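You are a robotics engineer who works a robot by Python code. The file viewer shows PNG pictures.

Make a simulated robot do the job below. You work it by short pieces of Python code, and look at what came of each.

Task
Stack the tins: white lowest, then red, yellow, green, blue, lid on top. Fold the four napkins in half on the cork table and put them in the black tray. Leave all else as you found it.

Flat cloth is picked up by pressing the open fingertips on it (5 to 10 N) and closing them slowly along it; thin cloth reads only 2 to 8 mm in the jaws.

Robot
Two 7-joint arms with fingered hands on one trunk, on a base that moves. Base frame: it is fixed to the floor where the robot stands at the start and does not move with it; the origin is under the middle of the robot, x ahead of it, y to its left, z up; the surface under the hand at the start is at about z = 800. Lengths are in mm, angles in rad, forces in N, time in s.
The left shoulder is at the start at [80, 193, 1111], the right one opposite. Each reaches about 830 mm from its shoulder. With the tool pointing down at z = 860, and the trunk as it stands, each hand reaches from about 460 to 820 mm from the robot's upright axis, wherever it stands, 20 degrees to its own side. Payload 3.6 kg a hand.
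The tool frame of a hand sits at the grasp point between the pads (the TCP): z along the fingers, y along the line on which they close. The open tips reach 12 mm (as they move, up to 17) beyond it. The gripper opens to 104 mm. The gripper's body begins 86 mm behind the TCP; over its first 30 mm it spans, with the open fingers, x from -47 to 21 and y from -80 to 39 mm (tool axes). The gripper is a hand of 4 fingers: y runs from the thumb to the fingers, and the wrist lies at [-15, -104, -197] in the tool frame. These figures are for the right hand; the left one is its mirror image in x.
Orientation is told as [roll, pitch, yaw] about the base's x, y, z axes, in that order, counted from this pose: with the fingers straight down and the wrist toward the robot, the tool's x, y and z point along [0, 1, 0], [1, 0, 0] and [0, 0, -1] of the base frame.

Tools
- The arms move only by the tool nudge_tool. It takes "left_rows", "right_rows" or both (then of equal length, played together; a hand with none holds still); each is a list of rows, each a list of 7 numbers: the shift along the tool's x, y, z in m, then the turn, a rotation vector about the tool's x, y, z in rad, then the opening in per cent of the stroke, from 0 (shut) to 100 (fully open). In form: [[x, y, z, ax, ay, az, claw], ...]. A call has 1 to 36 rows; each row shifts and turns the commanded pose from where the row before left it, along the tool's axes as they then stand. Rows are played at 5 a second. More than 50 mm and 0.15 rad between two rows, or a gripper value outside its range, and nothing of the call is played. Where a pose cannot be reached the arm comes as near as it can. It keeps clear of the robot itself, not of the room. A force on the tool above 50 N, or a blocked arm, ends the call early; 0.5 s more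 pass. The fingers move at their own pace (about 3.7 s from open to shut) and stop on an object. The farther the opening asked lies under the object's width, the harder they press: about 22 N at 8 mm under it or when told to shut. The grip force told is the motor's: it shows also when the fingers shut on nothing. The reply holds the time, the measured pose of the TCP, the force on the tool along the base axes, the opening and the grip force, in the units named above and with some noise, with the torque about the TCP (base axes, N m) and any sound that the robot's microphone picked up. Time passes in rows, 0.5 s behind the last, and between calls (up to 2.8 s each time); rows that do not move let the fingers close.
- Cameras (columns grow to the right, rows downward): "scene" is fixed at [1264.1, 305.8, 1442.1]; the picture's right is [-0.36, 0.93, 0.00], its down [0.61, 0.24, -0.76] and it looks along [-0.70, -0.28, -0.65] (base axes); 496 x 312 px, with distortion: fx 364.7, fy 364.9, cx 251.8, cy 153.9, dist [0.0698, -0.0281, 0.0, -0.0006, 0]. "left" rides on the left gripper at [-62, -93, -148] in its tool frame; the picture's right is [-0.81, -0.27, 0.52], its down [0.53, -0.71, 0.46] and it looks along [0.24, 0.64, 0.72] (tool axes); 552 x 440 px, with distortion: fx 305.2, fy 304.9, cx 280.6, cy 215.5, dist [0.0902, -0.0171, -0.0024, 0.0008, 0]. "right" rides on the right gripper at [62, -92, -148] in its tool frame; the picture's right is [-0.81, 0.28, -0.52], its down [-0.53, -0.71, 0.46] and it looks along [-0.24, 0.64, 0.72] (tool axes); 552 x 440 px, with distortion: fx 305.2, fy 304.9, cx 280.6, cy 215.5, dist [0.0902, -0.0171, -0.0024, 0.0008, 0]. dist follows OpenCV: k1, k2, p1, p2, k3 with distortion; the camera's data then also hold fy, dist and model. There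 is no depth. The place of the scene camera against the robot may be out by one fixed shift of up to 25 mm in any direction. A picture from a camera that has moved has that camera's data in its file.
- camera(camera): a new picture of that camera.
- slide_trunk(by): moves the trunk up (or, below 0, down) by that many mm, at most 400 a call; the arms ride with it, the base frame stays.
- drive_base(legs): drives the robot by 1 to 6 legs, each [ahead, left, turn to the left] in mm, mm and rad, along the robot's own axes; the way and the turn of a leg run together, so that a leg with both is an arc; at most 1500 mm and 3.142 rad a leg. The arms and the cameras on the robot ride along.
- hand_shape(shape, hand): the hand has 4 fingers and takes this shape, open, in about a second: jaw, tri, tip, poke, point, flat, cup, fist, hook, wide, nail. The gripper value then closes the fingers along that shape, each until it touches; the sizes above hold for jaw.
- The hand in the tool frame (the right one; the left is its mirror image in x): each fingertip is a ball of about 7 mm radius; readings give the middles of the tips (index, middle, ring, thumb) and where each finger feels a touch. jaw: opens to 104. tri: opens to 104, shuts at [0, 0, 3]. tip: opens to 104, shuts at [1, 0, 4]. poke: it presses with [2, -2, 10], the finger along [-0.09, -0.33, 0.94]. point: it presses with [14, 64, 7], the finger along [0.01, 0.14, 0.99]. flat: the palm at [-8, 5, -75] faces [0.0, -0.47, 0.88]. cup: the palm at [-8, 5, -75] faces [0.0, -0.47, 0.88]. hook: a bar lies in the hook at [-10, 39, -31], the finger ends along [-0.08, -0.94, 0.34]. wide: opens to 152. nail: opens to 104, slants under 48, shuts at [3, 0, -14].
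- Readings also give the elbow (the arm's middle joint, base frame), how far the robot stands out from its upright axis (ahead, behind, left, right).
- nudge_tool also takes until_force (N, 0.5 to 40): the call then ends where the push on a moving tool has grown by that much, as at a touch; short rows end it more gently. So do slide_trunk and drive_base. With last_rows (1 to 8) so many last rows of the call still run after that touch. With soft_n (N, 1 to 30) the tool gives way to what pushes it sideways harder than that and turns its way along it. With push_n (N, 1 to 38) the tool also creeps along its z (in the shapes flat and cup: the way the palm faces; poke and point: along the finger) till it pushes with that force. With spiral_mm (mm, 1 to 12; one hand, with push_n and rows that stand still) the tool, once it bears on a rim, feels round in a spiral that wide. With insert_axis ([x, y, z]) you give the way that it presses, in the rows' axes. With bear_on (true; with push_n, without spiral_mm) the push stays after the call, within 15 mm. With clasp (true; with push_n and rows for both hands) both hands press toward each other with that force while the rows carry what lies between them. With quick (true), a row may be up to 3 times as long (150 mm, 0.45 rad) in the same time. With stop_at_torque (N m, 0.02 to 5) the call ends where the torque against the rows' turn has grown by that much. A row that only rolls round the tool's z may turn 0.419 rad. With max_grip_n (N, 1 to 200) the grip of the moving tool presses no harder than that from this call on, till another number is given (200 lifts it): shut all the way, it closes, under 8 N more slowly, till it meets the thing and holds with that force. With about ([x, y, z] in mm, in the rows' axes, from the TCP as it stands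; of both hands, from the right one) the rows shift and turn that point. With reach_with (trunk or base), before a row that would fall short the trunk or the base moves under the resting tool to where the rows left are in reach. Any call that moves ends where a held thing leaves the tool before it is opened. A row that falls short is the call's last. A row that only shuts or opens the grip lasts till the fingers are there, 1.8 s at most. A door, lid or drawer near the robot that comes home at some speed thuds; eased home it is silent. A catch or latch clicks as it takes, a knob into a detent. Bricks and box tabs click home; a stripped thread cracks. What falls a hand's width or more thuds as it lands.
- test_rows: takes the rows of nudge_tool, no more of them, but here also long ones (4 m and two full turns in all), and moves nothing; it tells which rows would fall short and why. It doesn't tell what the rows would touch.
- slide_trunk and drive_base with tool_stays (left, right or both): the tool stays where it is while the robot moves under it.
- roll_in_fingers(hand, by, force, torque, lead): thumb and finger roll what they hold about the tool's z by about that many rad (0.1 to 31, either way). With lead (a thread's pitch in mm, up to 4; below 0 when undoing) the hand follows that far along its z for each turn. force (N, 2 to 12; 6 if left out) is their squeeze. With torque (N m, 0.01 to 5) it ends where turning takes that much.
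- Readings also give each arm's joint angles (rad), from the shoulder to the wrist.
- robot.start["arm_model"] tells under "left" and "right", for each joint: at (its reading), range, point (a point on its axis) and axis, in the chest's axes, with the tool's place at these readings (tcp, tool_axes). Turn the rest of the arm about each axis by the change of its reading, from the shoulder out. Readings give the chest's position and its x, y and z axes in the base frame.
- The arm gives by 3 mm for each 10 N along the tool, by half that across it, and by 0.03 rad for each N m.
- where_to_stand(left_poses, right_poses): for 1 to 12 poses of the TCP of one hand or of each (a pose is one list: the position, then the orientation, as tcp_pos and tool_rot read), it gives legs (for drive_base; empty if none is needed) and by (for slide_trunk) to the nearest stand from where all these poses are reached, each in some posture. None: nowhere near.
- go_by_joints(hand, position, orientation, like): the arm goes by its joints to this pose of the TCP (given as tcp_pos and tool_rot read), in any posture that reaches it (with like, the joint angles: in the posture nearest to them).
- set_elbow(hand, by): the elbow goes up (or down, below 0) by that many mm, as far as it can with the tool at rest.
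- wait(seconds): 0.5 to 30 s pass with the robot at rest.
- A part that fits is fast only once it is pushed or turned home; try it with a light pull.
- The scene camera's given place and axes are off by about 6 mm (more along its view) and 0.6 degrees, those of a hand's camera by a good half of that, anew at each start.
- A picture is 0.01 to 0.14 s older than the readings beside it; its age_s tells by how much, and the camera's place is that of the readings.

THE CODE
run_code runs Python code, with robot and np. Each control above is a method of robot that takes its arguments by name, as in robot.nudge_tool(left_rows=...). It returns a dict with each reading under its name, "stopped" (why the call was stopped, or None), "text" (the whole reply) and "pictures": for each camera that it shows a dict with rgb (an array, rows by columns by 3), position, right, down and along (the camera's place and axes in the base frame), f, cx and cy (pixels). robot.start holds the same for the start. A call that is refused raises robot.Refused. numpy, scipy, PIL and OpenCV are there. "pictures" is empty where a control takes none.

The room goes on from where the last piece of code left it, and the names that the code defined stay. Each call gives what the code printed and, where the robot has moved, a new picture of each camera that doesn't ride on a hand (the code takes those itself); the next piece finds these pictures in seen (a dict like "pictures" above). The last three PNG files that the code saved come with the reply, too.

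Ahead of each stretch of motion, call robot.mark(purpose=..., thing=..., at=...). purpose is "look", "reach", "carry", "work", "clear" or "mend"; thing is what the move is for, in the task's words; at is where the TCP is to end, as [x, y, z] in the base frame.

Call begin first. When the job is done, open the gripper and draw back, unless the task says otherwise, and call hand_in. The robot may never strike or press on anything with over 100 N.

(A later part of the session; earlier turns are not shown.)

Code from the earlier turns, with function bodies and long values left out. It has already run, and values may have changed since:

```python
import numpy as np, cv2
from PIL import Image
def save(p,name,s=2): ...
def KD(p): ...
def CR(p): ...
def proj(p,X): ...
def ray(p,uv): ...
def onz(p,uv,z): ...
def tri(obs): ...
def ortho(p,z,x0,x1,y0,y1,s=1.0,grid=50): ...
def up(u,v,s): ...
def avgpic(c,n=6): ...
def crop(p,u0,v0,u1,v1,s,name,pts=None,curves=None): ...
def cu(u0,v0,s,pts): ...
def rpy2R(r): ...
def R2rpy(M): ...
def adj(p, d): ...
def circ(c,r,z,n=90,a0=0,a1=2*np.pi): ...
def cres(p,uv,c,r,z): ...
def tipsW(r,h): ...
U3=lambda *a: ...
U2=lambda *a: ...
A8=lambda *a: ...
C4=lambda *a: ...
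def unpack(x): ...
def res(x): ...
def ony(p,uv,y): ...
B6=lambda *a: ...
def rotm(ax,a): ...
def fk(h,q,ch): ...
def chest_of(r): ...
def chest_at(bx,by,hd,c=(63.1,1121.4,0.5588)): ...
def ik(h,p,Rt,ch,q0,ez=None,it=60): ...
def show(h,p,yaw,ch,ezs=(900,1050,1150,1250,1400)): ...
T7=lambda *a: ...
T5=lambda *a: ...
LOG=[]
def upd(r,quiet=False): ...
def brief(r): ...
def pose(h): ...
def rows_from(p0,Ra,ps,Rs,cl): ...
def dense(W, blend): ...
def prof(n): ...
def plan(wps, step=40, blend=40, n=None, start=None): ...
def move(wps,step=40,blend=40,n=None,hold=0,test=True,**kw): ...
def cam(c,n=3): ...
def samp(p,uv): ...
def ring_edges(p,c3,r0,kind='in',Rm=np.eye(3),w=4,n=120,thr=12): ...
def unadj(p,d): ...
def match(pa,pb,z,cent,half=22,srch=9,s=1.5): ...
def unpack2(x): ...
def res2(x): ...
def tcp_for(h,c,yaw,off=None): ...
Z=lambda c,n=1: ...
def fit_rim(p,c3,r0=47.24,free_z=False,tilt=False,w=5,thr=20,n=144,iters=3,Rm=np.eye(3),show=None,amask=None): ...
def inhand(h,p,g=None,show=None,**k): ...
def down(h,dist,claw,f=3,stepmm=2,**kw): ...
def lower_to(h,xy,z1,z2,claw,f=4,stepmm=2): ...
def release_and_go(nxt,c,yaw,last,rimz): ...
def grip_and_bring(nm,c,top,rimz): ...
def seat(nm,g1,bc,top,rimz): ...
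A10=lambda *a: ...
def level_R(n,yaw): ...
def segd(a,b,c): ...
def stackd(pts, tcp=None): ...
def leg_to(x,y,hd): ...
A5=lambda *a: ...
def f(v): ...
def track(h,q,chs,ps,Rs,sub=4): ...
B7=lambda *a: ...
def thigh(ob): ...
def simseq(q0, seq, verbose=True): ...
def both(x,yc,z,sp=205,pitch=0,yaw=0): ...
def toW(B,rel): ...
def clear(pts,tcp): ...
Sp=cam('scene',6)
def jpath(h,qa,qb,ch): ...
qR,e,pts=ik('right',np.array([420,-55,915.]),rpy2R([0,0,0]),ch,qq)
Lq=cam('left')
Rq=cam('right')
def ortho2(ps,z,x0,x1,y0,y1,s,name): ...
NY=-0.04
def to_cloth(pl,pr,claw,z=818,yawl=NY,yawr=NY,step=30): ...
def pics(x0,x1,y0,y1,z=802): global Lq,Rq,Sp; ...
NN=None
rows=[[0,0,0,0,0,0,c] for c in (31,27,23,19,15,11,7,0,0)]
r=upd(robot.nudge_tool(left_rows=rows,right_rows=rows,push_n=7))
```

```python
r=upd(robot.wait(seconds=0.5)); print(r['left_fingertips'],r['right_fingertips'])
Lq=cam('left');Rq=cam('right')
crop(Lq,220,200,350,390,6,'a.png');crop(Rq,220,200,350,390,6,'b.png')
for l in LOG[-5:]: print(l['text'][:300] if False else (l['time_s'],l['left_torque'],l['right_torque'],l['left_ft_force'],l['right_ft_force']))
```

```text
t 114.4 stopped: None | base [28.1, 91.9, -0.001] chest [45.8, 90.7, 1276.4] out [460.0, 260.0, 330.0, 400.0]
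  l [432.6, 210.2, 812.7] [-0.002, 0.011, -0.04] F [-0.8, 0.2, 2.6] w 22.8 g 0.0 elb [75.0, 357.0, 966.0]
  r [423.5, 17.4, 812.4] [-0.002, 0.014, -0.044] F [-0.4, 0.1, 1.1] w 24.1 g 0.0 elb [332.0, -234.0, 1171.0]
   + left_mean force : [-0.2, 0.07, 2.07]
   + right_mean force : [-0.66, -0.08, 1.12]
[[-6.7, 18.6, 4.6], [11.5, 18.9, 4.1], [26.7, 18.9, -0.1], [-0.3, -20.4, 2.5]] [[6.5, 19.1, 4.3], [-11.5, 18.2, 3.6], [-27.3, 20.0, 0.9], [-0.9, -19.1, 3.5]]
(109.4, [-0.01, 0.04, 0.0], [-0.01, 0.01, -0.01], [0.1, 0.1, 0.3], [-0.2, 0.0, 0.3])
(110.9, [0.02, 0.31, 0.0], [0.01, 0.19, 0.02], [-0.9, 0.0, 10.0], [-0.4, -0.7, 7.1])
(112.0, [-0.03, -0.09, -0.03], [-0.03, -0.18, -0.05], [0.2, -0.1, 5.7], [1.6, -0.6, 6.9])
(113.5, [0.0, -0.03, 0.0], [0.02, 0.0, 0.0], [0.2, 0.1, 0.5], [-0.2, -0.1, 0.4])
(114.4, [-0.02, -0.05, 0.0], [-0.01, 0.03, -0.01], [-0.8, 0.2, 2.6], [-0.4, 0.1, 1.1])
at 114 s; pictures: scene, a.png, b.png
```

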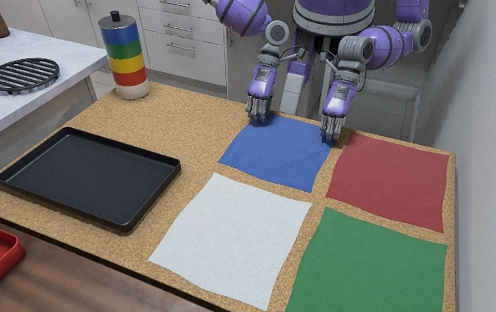

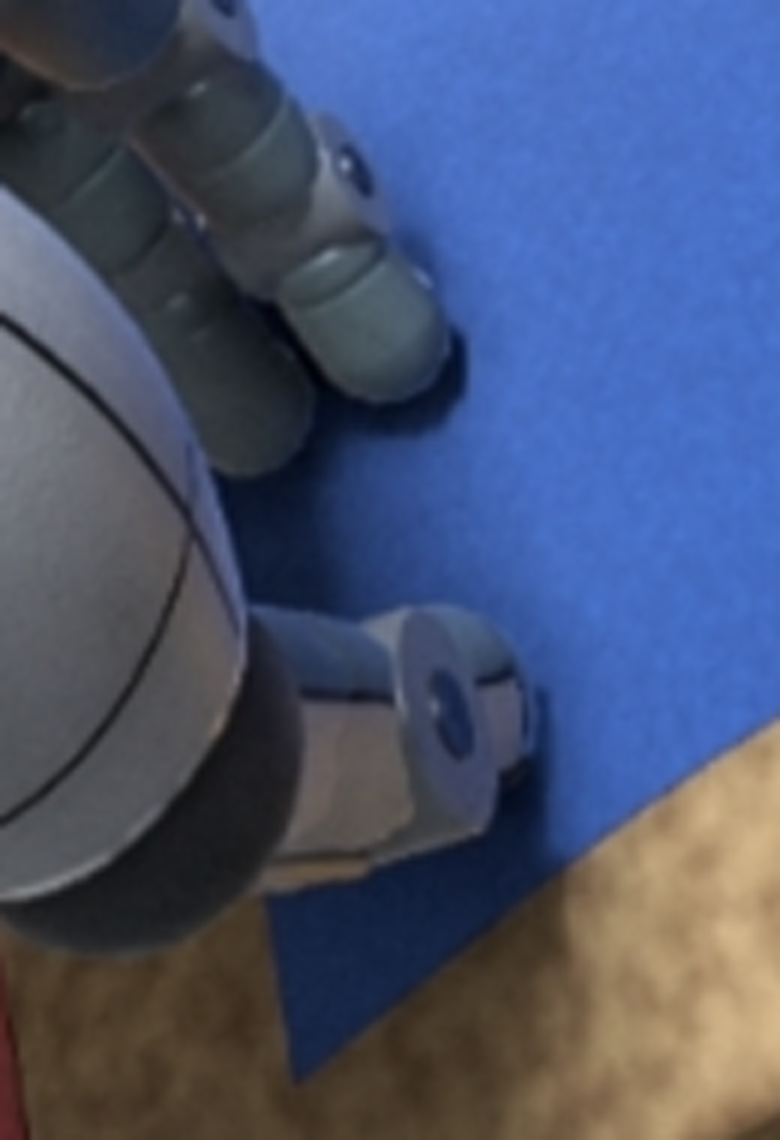

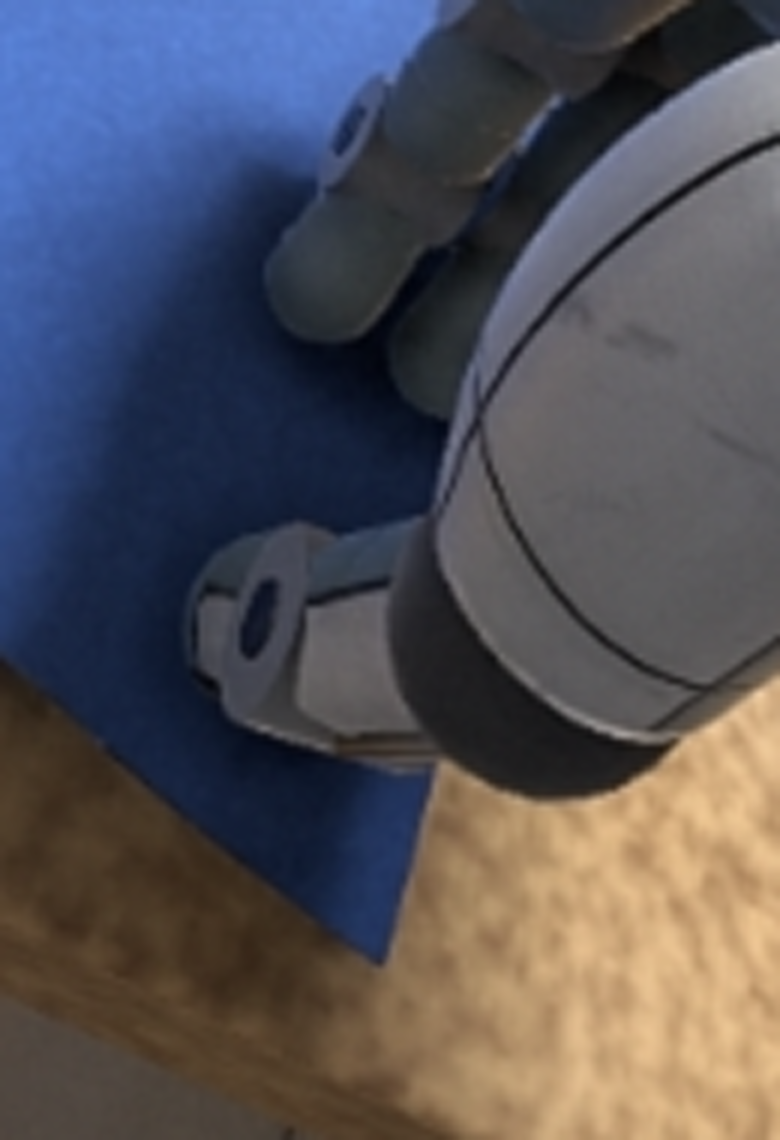

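```python
robot.mark(purpose='mend',thing='blue napkin',at=[445,210,812])
def mv(dl,dr,cl,**kw):
    # dl/dr: lists of (pos,rpy) in the base frame, one per row
    rows={}
    for h,d in (('left',dl),('right',dr)):
        if d is None: continue
        p,Rr=pose(h); rows[h+'_rows']=rows_from(p,Rr,[np.array(a,float) for a,b in d],[rpy2R(b) for a,b in d],cl)
    return upd(robot.nudge_tool(**rows,**kw))
def lever(r): 
    o={}
    for h in ('left','right'):
        F=np.array(r[h+'_ft_force']);T=np.array(r[h+'_torque']); o[h]=(round(F[2],1),round(1000*(T[1]+0.012*F[0])/max(F[2],.5)))
    return o
ol=[0,0.0,NY]
dl=[((432.6,210,817),ol),((437,210,818),ol),((442,210,818),ol),((446,210,818),ol),((446,210,818),ol),((446,210,818),ol),((446,210,816),ol)]
dr=[((423.5,17.4,817),ol),((426,17.4,818),ol),((429,17.4,818),ol),((432,17.4,818),ol),((432,17.4,818),ol),((432,17.4,818),ol),((432,17.4,816),ol)]
r=mv(dl,dr,[23,53,53,53,53,53,53])
r=upd(robot.nudge_tool(left_rows=Z(53,5),right_rows=Z(53,5),push_n=8)); print(lever(r)); print(r['left_fingertips'],r['right_fingertips'])
```

```text
t 116.1 stopped: None | base [28.1, 91.9, -0.001] chest [46.3, 90.7, 1276.4] out [480.0, 260.0, 330.0, 400.0]
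  l [446.2, 210.4, 814.7] [0.002, 0.002, -0.04] F [0.0, -0.1, 0.3] w 53.5 g 0.1 elb [86.0, 355.0, 966.0]
  r [432.5, 18.1, 815.8] [0.002, 0.002, -0.044] F [-0.2, 0.2, 0.3] w 53.5 g 0.0 elb [332.0, -235.0, 1172.0]
   + left joints allow a turn about the tool's z of : [4.014, -0.524]
   + right joints allow a turn about the tool's z of : [1.745, -6.283]
t 117.6 stopped: None | base [28.1, 91.9, -0.001] chest [45.1, 90.7, 1276.4] out [490.0, 260.0, 330.0, 400.0]
  l [447.0, 210.3, 812.1] [0.002, -0.005, -0.04] F [0.1, 0.9, 9.5] w 54.2 g 0.0 elb [85.0, 354.0, 966.0]
  r [432.3, 18.2, 811.7] [0.003, -0.002, -0.045] F [-0.7, -0.4, 9.6] w 54.9 g 0.0 elb [331.0, -234.0, 1169.0]
   + left_mean force : [-0.18, 0.6, 7.22]
   + right_mean force : [-0.34, -0.36, 6.6]
   + left joints allow a turn about the tool's z of : [3.84, -0.524]
   + right joints allow a turn about the tool's z of : [1.745, -6.283]
{'left': (np.float64(9.5), 6), 'right': (np.float64(9.6), 2)}
[[-6.4, 34.1, 4.3], [11.6, 34.1, 4.0], [26.5, 34.6, 0.3], [0.5, -36.3, 3.4]] [[6.2, 33.6, 3.4], [-11.4, 33.8, 2.8], [-27.0, 35.3, -0.2], [-0.1, -36.1, 2.9]]
at 118 s; pictures: scene
```

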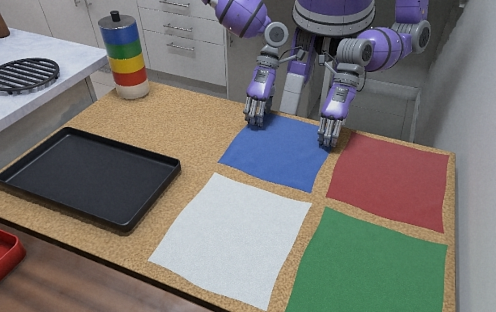

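```python
r=upd(robot.nudge_tool(left_rows=Z(0,1),right_rows=Z(0,1),push_n=8,max_grip_n=5)); print(lever(r)); print(r['left_fingertips'],r['right_fingertips'])
def near(n=1):
    global Lq,Rq
    Lq=cam('left',n);Rq=cam('right',n)
    Image.fromarray(np.concatenate([cv2.resize(Lq['rgb'][140:440,170:450],None,fx=3,fy=3,interpolation=cv2.INTER_CUBIC),cv2.resize(Rq['rgb'][140:440,110:390],None,fx=3,fy=3,interpolation=cv2.INTER_CUBIC)],1)).save('a.png')
near()
```

```text
t 119.7 stopped: None | base [28.2, 91.9, -0.001] chest [46.3, 90.6, 1276.4] out [480.0, 260.0, 330.0, 400.0]
  l [448.7, 209.9, 812.3] [0.002, -0.012, -0.042] F [3.9, -0.5, 7.7] w 31.5 g 4.7 elb [85.0, 354.0, 966.0]
  r [435.4, 18.8, 812.4] [0.007, -0.009, -0.044] F [3.4, 0.2, 6.7] w 32.2 g 4.8 elb [331.0, -234.0, 1169.0]
   + left joints allow a turn about the tool's z of : [3.84, -0.524]
   + right joints allow a turn about the tool's z of : [1.745, -6.283]
{'left': (np.float64(7.7), -21), 'right': (np.float64(6.7), -13)}
[[-6.1, 20.7, 3.7], [10.8, 22.6, 4.2], [27.3, 17.6, 0.1], [0.3, -22.2, 1.8]] [[6.3, 17.2, 4.4], [-11.3, 27.4, 4.6], [-26.6, 18.1, 0.3], [1.4, -22.9, 0.9]]
at 120 s; pictures: scene, a.png
```

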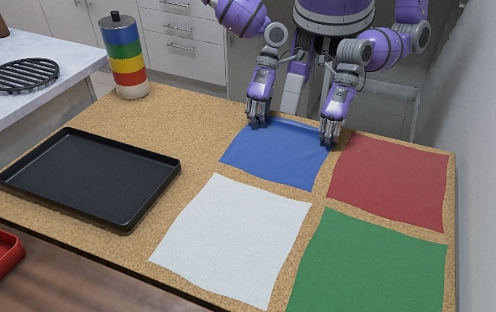

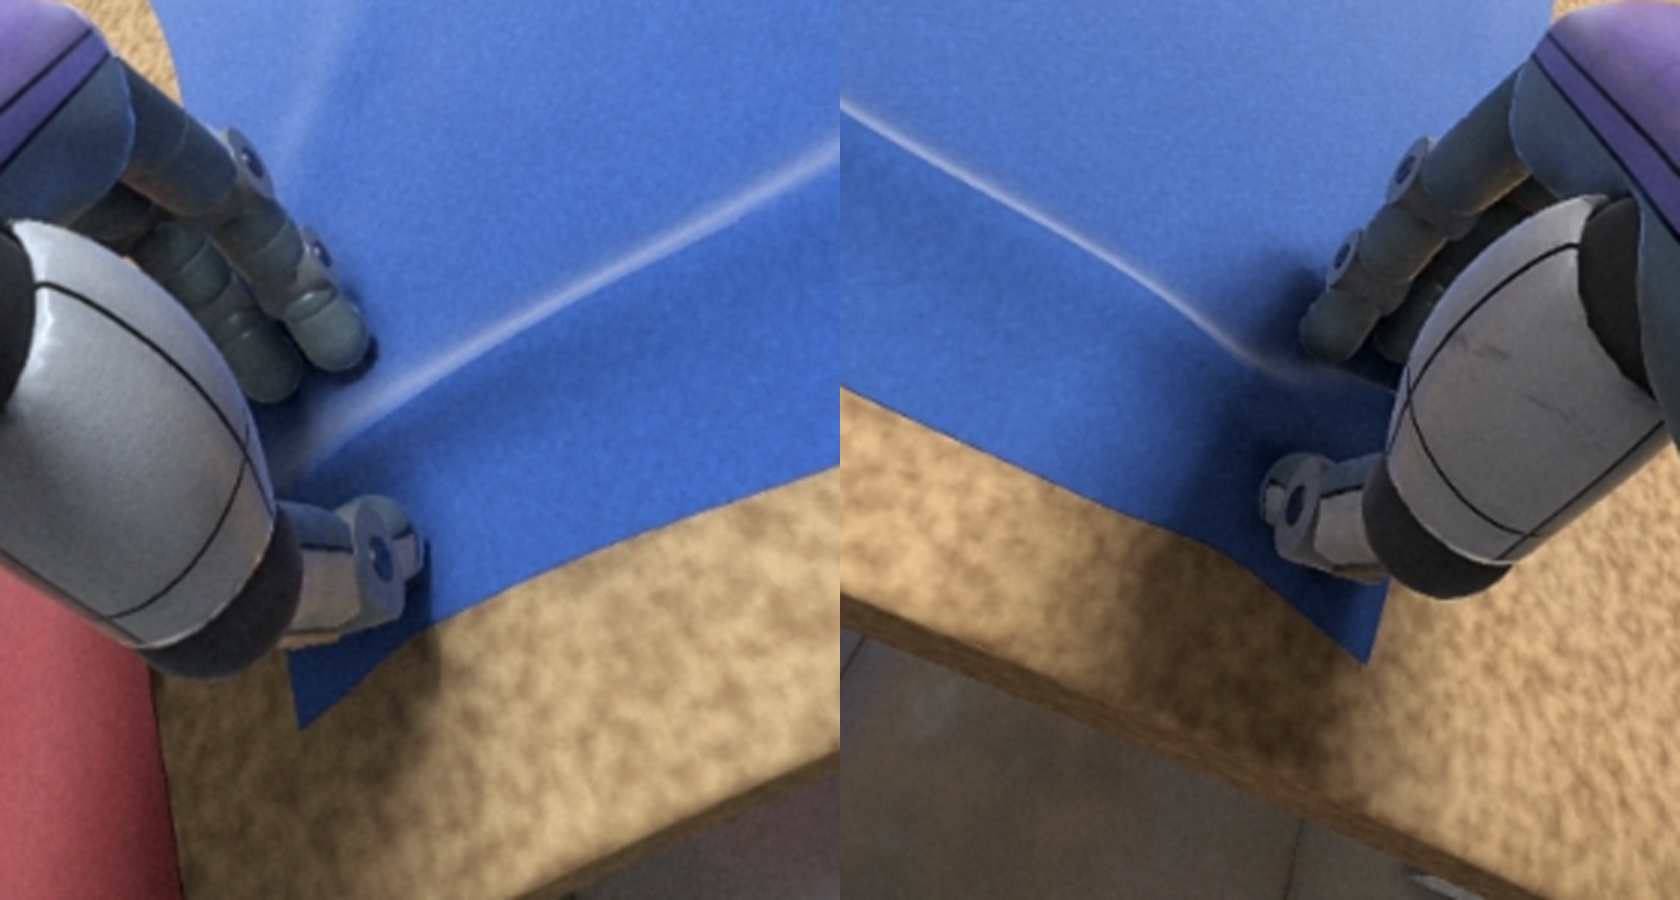

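```python
rows=[[0,0,0,-0.02,0,0,0]]+Z(0,11)
r=upd(robot.nudge_tool(left_rows=rows,right_rows=rows,push_n=6,max_grip_n=6)); print(lever(r)); print(r['left_fingertips'],r['right_fingertips'])
near()
```

```text
t 123.3 stopped: None | base [28.1, 91.9, -0.001] chest [45.8, 90.7, 1276.3] out [470.0, 260.0, 330.0, 400.0]
  l [447.8, 209.9, 812.0] [0.002, -0.023, -0.044] F [3.2, -0.3, 4.9] w 6.3 g 5.9 elb [82.0, 355.0, 966.0]
  r [431.8, 18.8, 812.7] [0.002, -0.023, -0.042] F [-1.8, 0.8, 5.2] w 1.8 g 6.5 elb [330.0, -234.0, 1166.0]
   + left_mean force : [3.69, -0.9, 6.24]
   + right_mean force : [-2.79, 0.66, 6.48]
   + left joints allow a turn about the tool's z of : [4.014, -0.524]
   + right joints allow a turn about the tool's z of : [1.745, -6.283]
{'left': (np.float64(4.9), -4), 'right': (np.float64(5.2), 17)}
[[-5.9, 6.2, 2.2], [11.0, 6.7, 3.8], [27.1, 3.1, -0.1], [-0.7, -7.7, 0.8]] [[6.2, 0.0, 3.7], [-10.0, 8.8, 1.6], [-27.5, 0.2, 1.1], [0.3, -12.2, 3.2]]
at 123 s; pictures: scene, a.png
```

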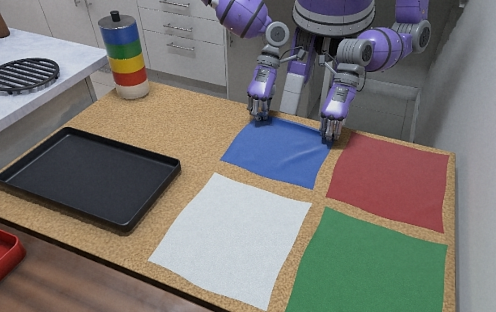

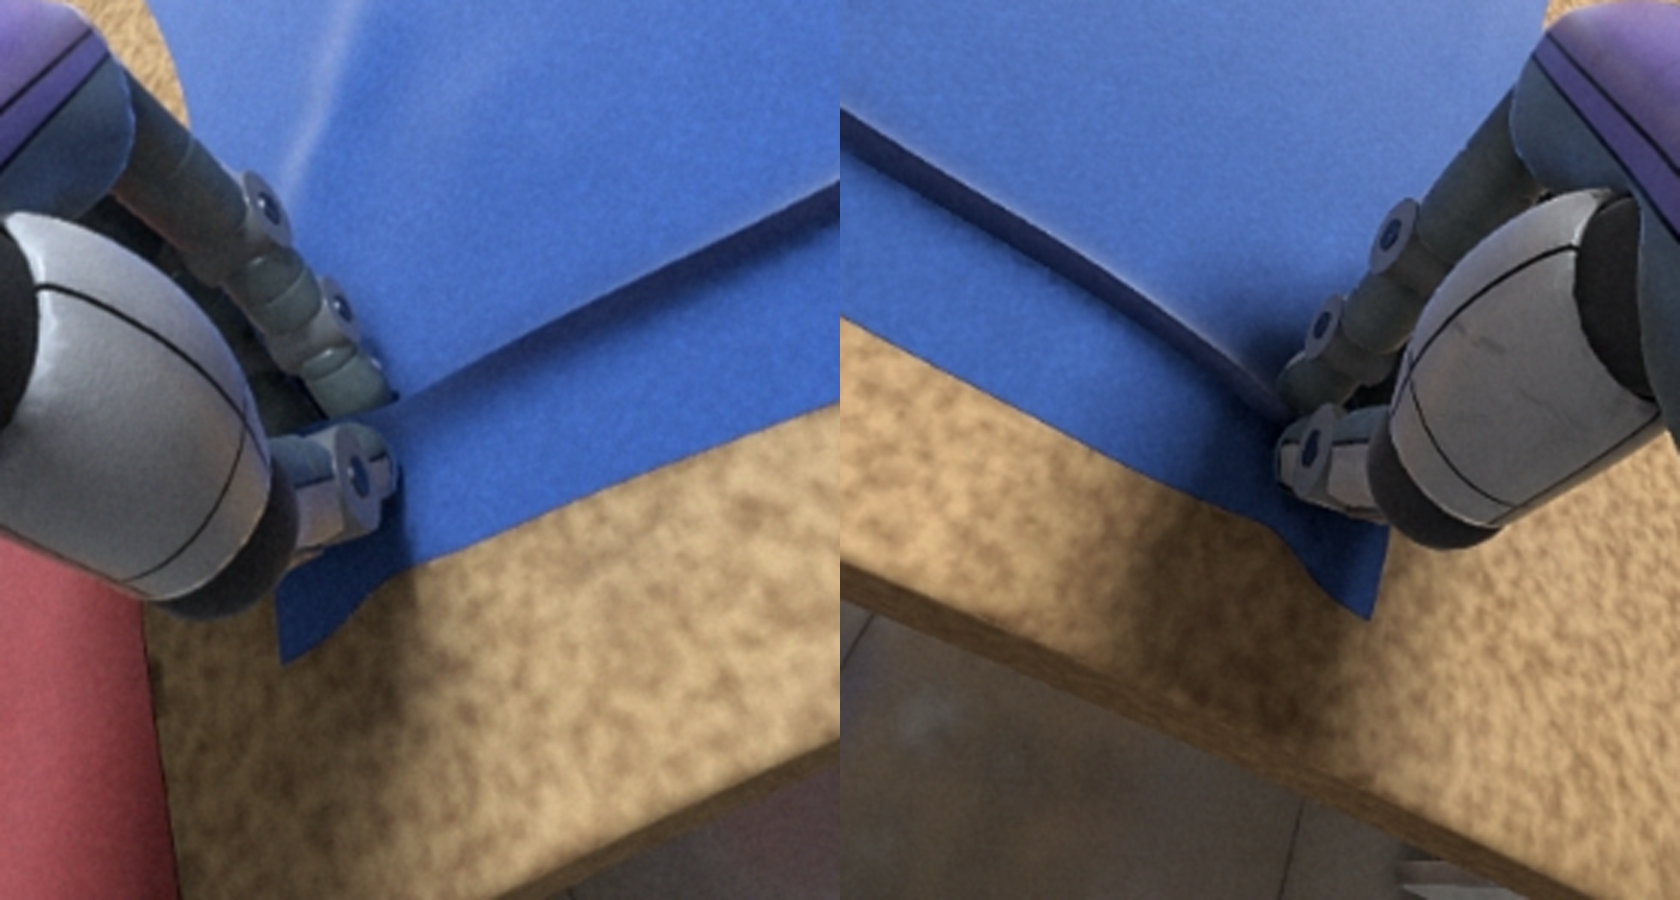

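```python
robot.mark(purpose='work',thing='blue napkin',at=[460,210,850])
r=upd(robot.nudge_tool(left_rows=Z(0,2),right_rows=Z(0,2),max_grip_n=14)); print(r['left_fingertips'],r['right_fingertips'])
pL,RL=pose('left');pR,RR=pose('right')
r=move({'left':[(pL+[0,0,12],[0,-0.02,NY],0),(pL+[14,-0.5,38],[0,-0.02,NY],0)],'right':[(pR+[0,0,12],[0,-0.02,NY],0),(pR+[14,-0.5,38],[0,-0.02,NY],0)]},n=6,blend=8)
print(r['left_fingertips'],r['right_fingertips'])
pics(350,700,-60,280)
```

```text
t 124.2 stopped: None | base [28.1, 91.8, -0.001] chest [46.0, 90.7, 1276.4] out [470.0, 260.0, 330.0, 400.0]
  l [447.8, 209.5, 811.9] [0.002, -0.023, -0.044] F [2.6, -0.8, 5.1] w 3.1 g 13.8 elb [82.0, 355.0, 966.0]
  r [432.6, 19.4, 812.5] [0.003, -0.026, -0.042] F [-0.7, 2.4, 3.7] w 0.0 g 14.0 elb [330.0, -234.0, 1166.0]
   + left_mean force : [3.1, -0.34, 4.99]
   + right_mean force : [-1.22, 2.01, 4.4]
   + left joints allow a turn about the tool's z of : [4.014, -0.524]
   + right joints allow a turn about the tool's z of : [1.745, -6.283]
[[-7.0, 5.6, 3.3], [11.1, 6.1, 3.7], [26.7, 0.8, 0.0], [-1.7, -6.0, 1.0]] [[3.4, 1.5, 2.9], [-10.3, 5.4, 2.2], [-27.5, 0.2, 1.1], [-2.2, -10.9, 3.3]]
t 125.9 stopped: None | base [28.1, 91.9, -0.001] chest [46.3, 90.7, 1276.4] out [480.0, 260.0, 330.0, 400.0]
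  l [460.4, 209.4, 847.2] [0.0, -0.016, -0.035] F [-0.3, -2.9, -0.1] w 1.0 g 13.8 elb [103.0, 352.0, 967.0]
  r [446.0, 18.0, 848.0] [0.0, -0.017, -0.042] F [0.5, 2.8, 0.0] w 0.0 g 14.2 elb [335.0, -241.0, 1191.0]
   + left joints allow a turn about the tool's z of : [4.014, -0.698]
   + right joints allow a turn about the tool's z of : [1.745, -6.283]
[[-4.9, 5.6, 3.6], [10.9, 4.2, 2.9], [27.0, -0.3, 0.0], [0.1, -6.8, 0.9]] [[3.4, 1.5, 2.9], [-10.3, 5.4, 2.2], [-27.5, 0.2, 1.1], [-2.2, -10.9, 3.3]]
at 126 s; pictures: scene, a.png, b.png, c.png
```

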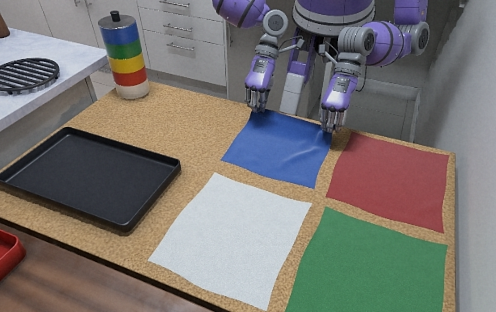

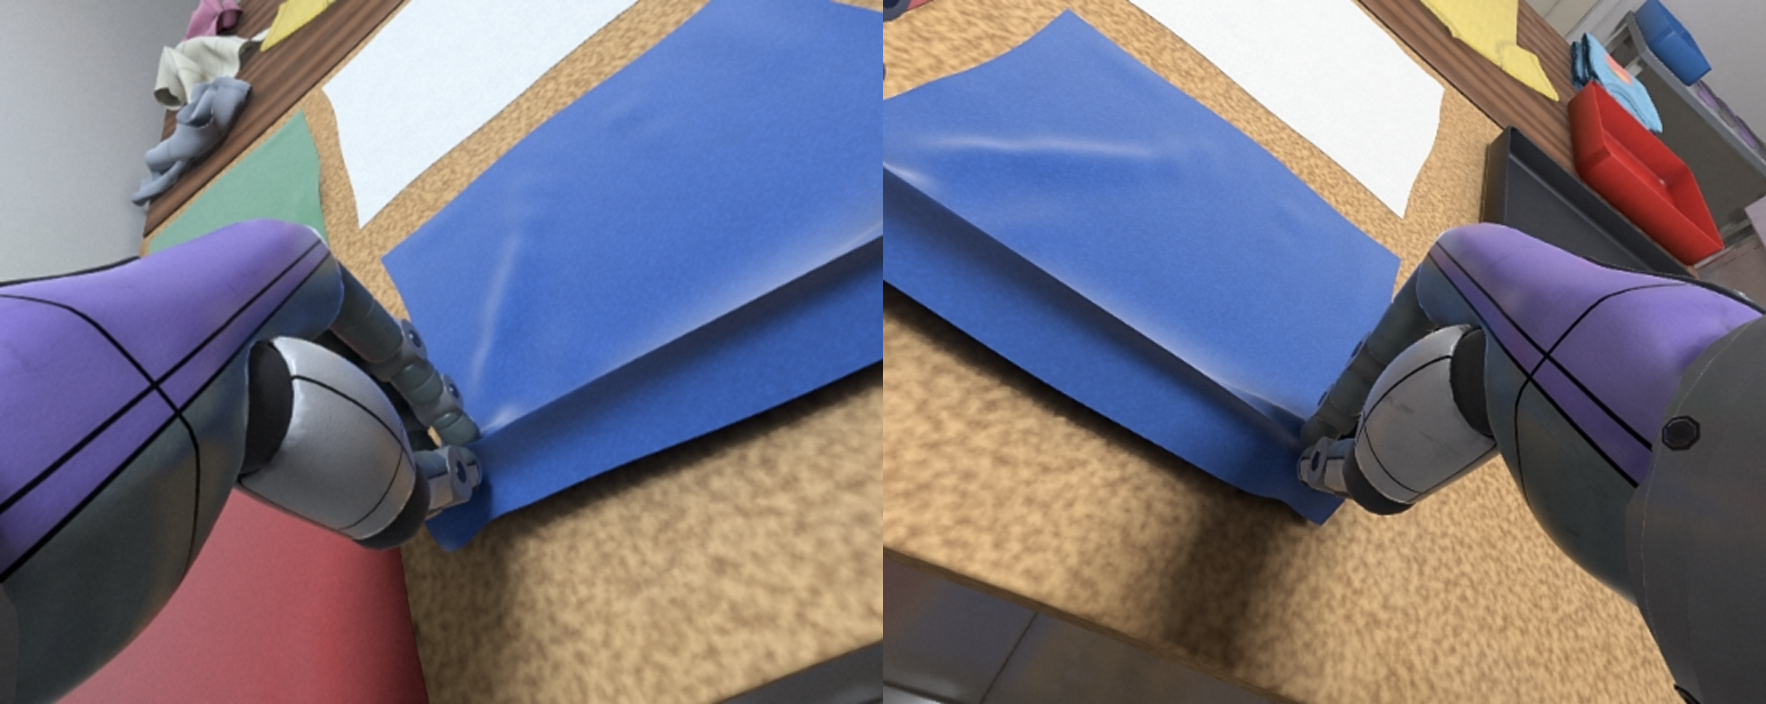

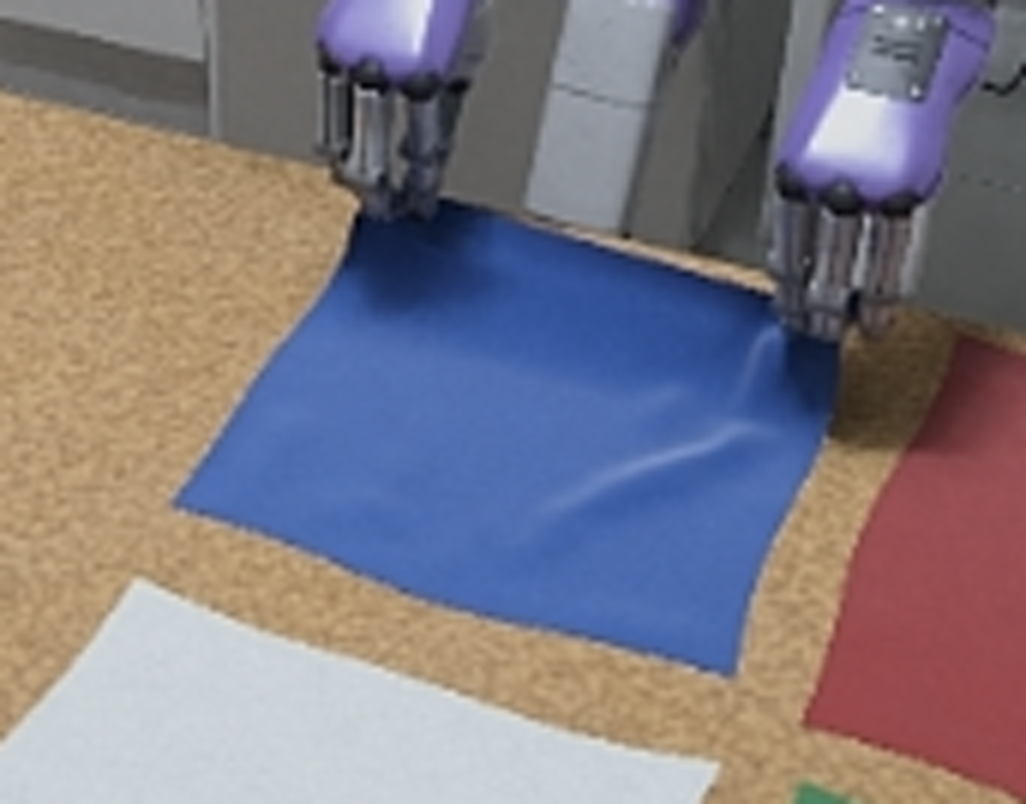

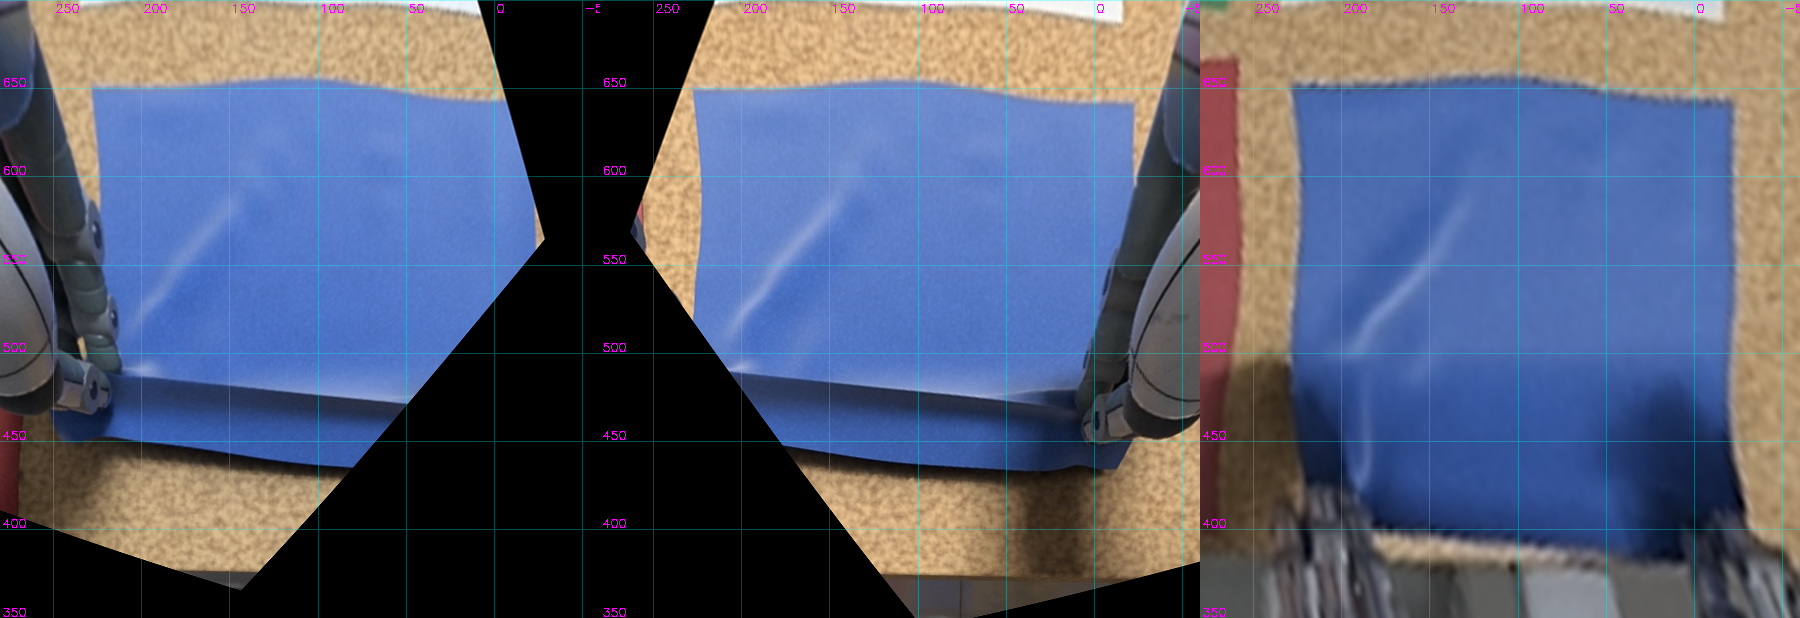

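```python
robot.mark(purpose='work',thing='blue napkin',at=[597,197,826])
o_=[0,0,NY]
r=move({'left':[([490,206,878],o_,0),([545,201,878],o_,0),([592,198,838],o_,0)],'right':[([478,17,878],o_,0),([535,12,878],o_,0),([582,9,838],o_,0)]},step=16,blend=25)
pics(400,720,-60,280)
```

```text
t 128.8 stopped: None | base [28.1, 91.9, -0.001] chest [46.1, 90.7, 1276.6] out [610.0, 260.0, 320.0, 370.0]
  l [592.1, 198.2, 837.5] [-0.004, 0.002, -0.04] F [0.0, -0.6, 0.0] w 1.0 g 14.2 elb [226.0, 336.0, 1007.0]
  r [582.0, 8.7, 838.0] [-0.005, -0.002, -0.04] F [-0.1, 0.8, 0.4] w 0.0 g 14.1 elb [352.0, -205.0, 1199.0]
   + left joints allow a turn about the tool's z of : [1.571, -1.222]
   + right joints allow a turn about the tool's z of : [1.571, -0.698]
at 129 s; pictures: scene, a.png, b.png, c.png
```

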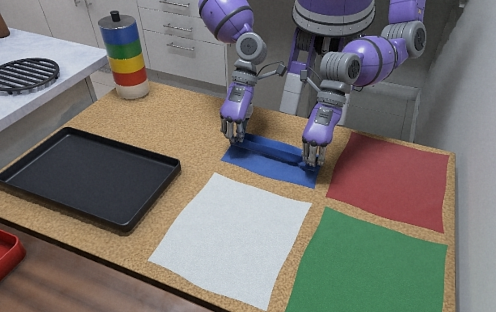

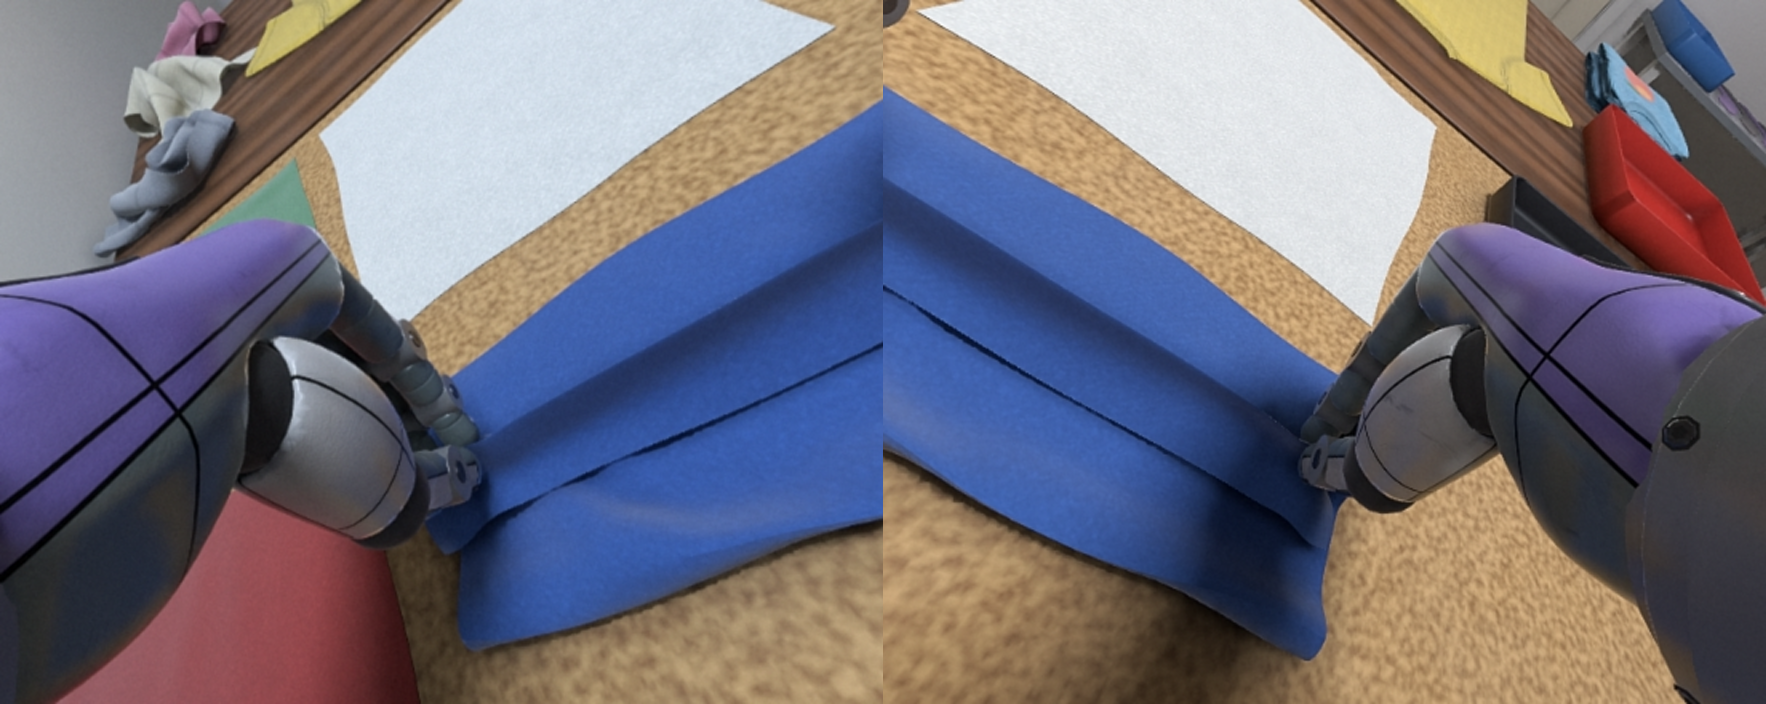

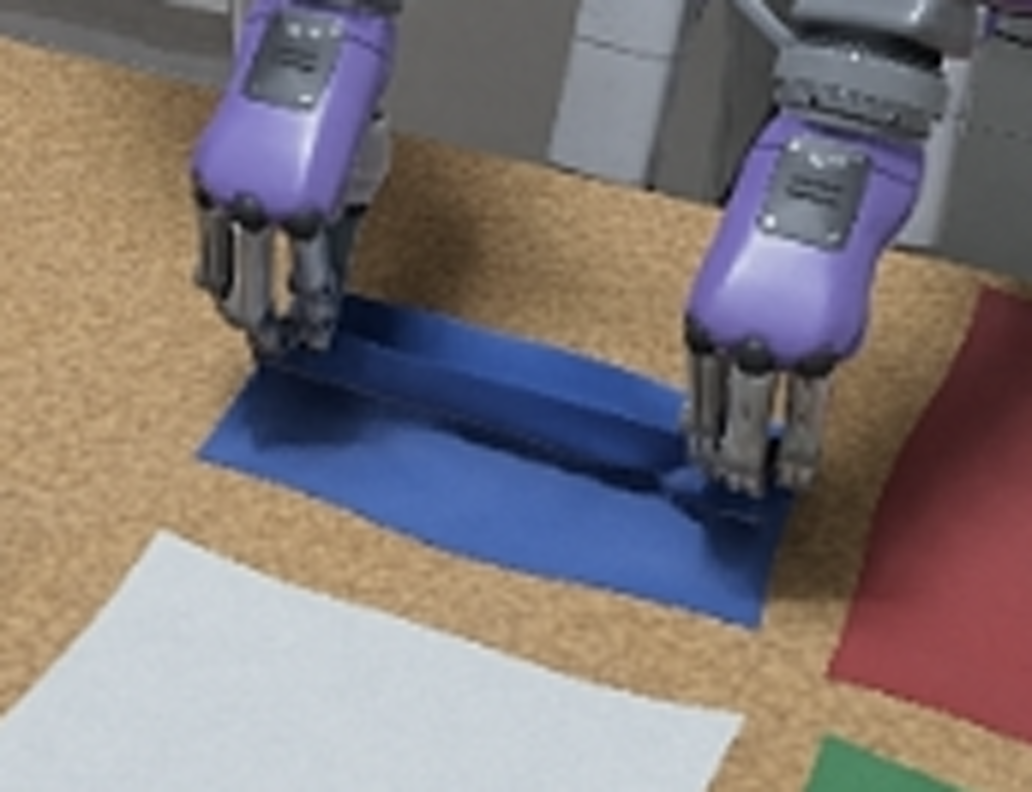

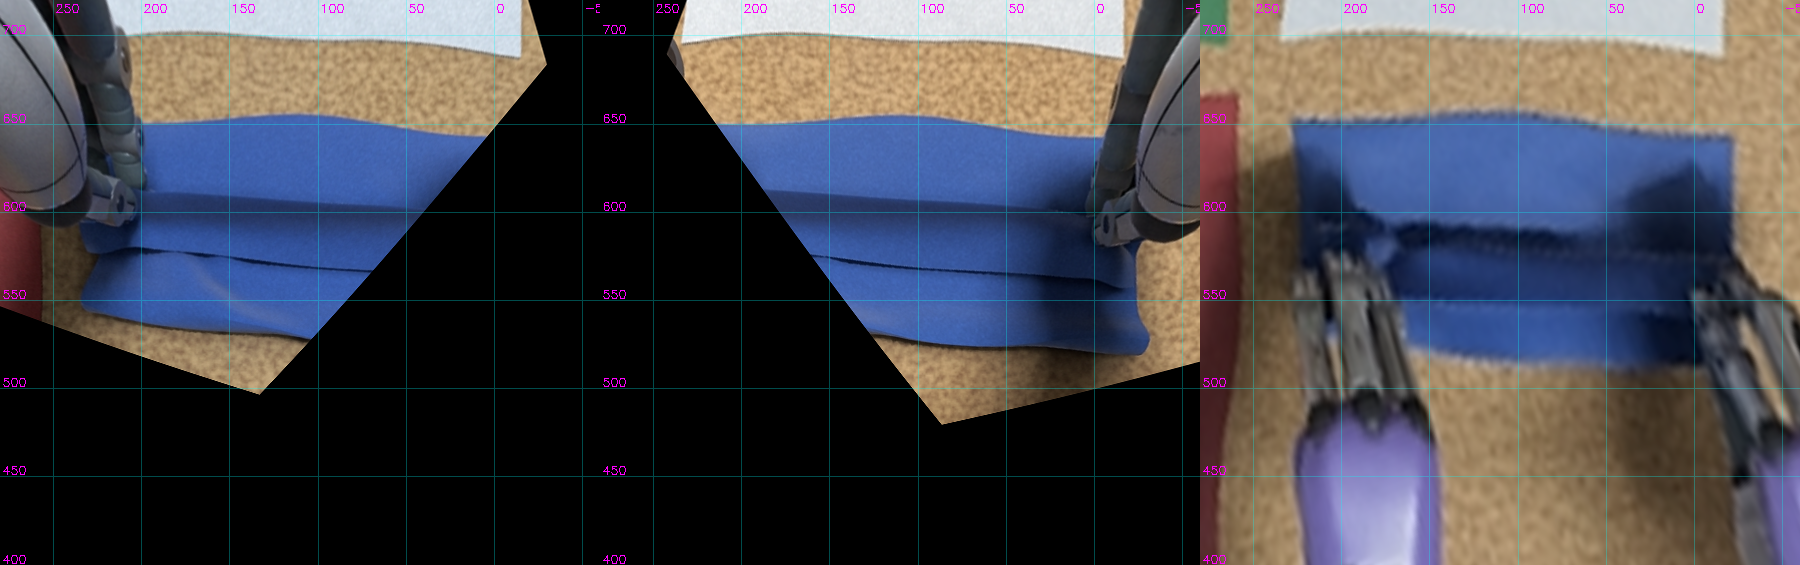

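```python
o_=[0,0.45,NY]
r=move({'left':[([593,198,836],o_,0)],'right':[([587,8.5,836],o_,0)]},n=5)
near(); Image.open('a.png').save('d.png')
robot.mark(purpose='clear',thing='blue napkin',at=[560,198,880])
r=upd(robot.nudge_tool(left_rows=Z(45,1),right_rows=Z(45,1)),True)
o_=[0,0,NY]
r=move({'left':[([600,198,868],[0,0.35,NY],50),([555,199,885],o_,50)],'right':[([594,8.5,868],[0,0.35,NY],50),([545,8,885],o_,50)]},step=28,blend=15)
pics(400,720,-60,280)
```

```text
t 130.3 stopped: None | base [28.1, 91.9, -0.001] chest [46.2, 90.6, 1276.3] out [640.0, 260.0, 280.0, 320.0]
  l [593.0, 197.8, 836.5] [0.002, 0.449, -0.038] F [0.2, 0.5, 0.3] w 1.0 g 14.1 elb [309.0, 299.0, 1075.0]
  r [587.0, 8.5, 836.0] [0.002, 0.452, -0.037] F [0.2, 0.6, 0.1] w 0.0 g 14.0 elb [364.0, -151.0, 1189.0]
   + left joints allow a turn about the tool's z of : [0.698, -0.698]
   + right joints allow a turn about the tool's z of : [0.698, -0.873]
t 133.5 stopped: None | base [28.1, 91.8, -0.001] chest [46.6, 90.6, 1275.8] out [590.0, 260.0, 350.0, 400.0]
  l [554.7, 198.8, 884.8] [0.003, 0.0, -0.04] F [-0.2, 0.0, -0.2] w 50.4 g 0.0 elb [215.0, 368.0, 1008.0]
  r [544.4, 8.0, 884.9] [0.002, 0.005, -0.035] F [0.3, 0.0, 0.3] w 50.8 g 0.0 elb [350.0, -230.0, 1239.0]
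   + left joints allow a turn about the tool's z of : [2.269, -1.222]
   + right joints allow a turn about the tool's z of : [2.269, -0.873]
at 133 s; pictures: scene, a.png, b.png, c.png
```

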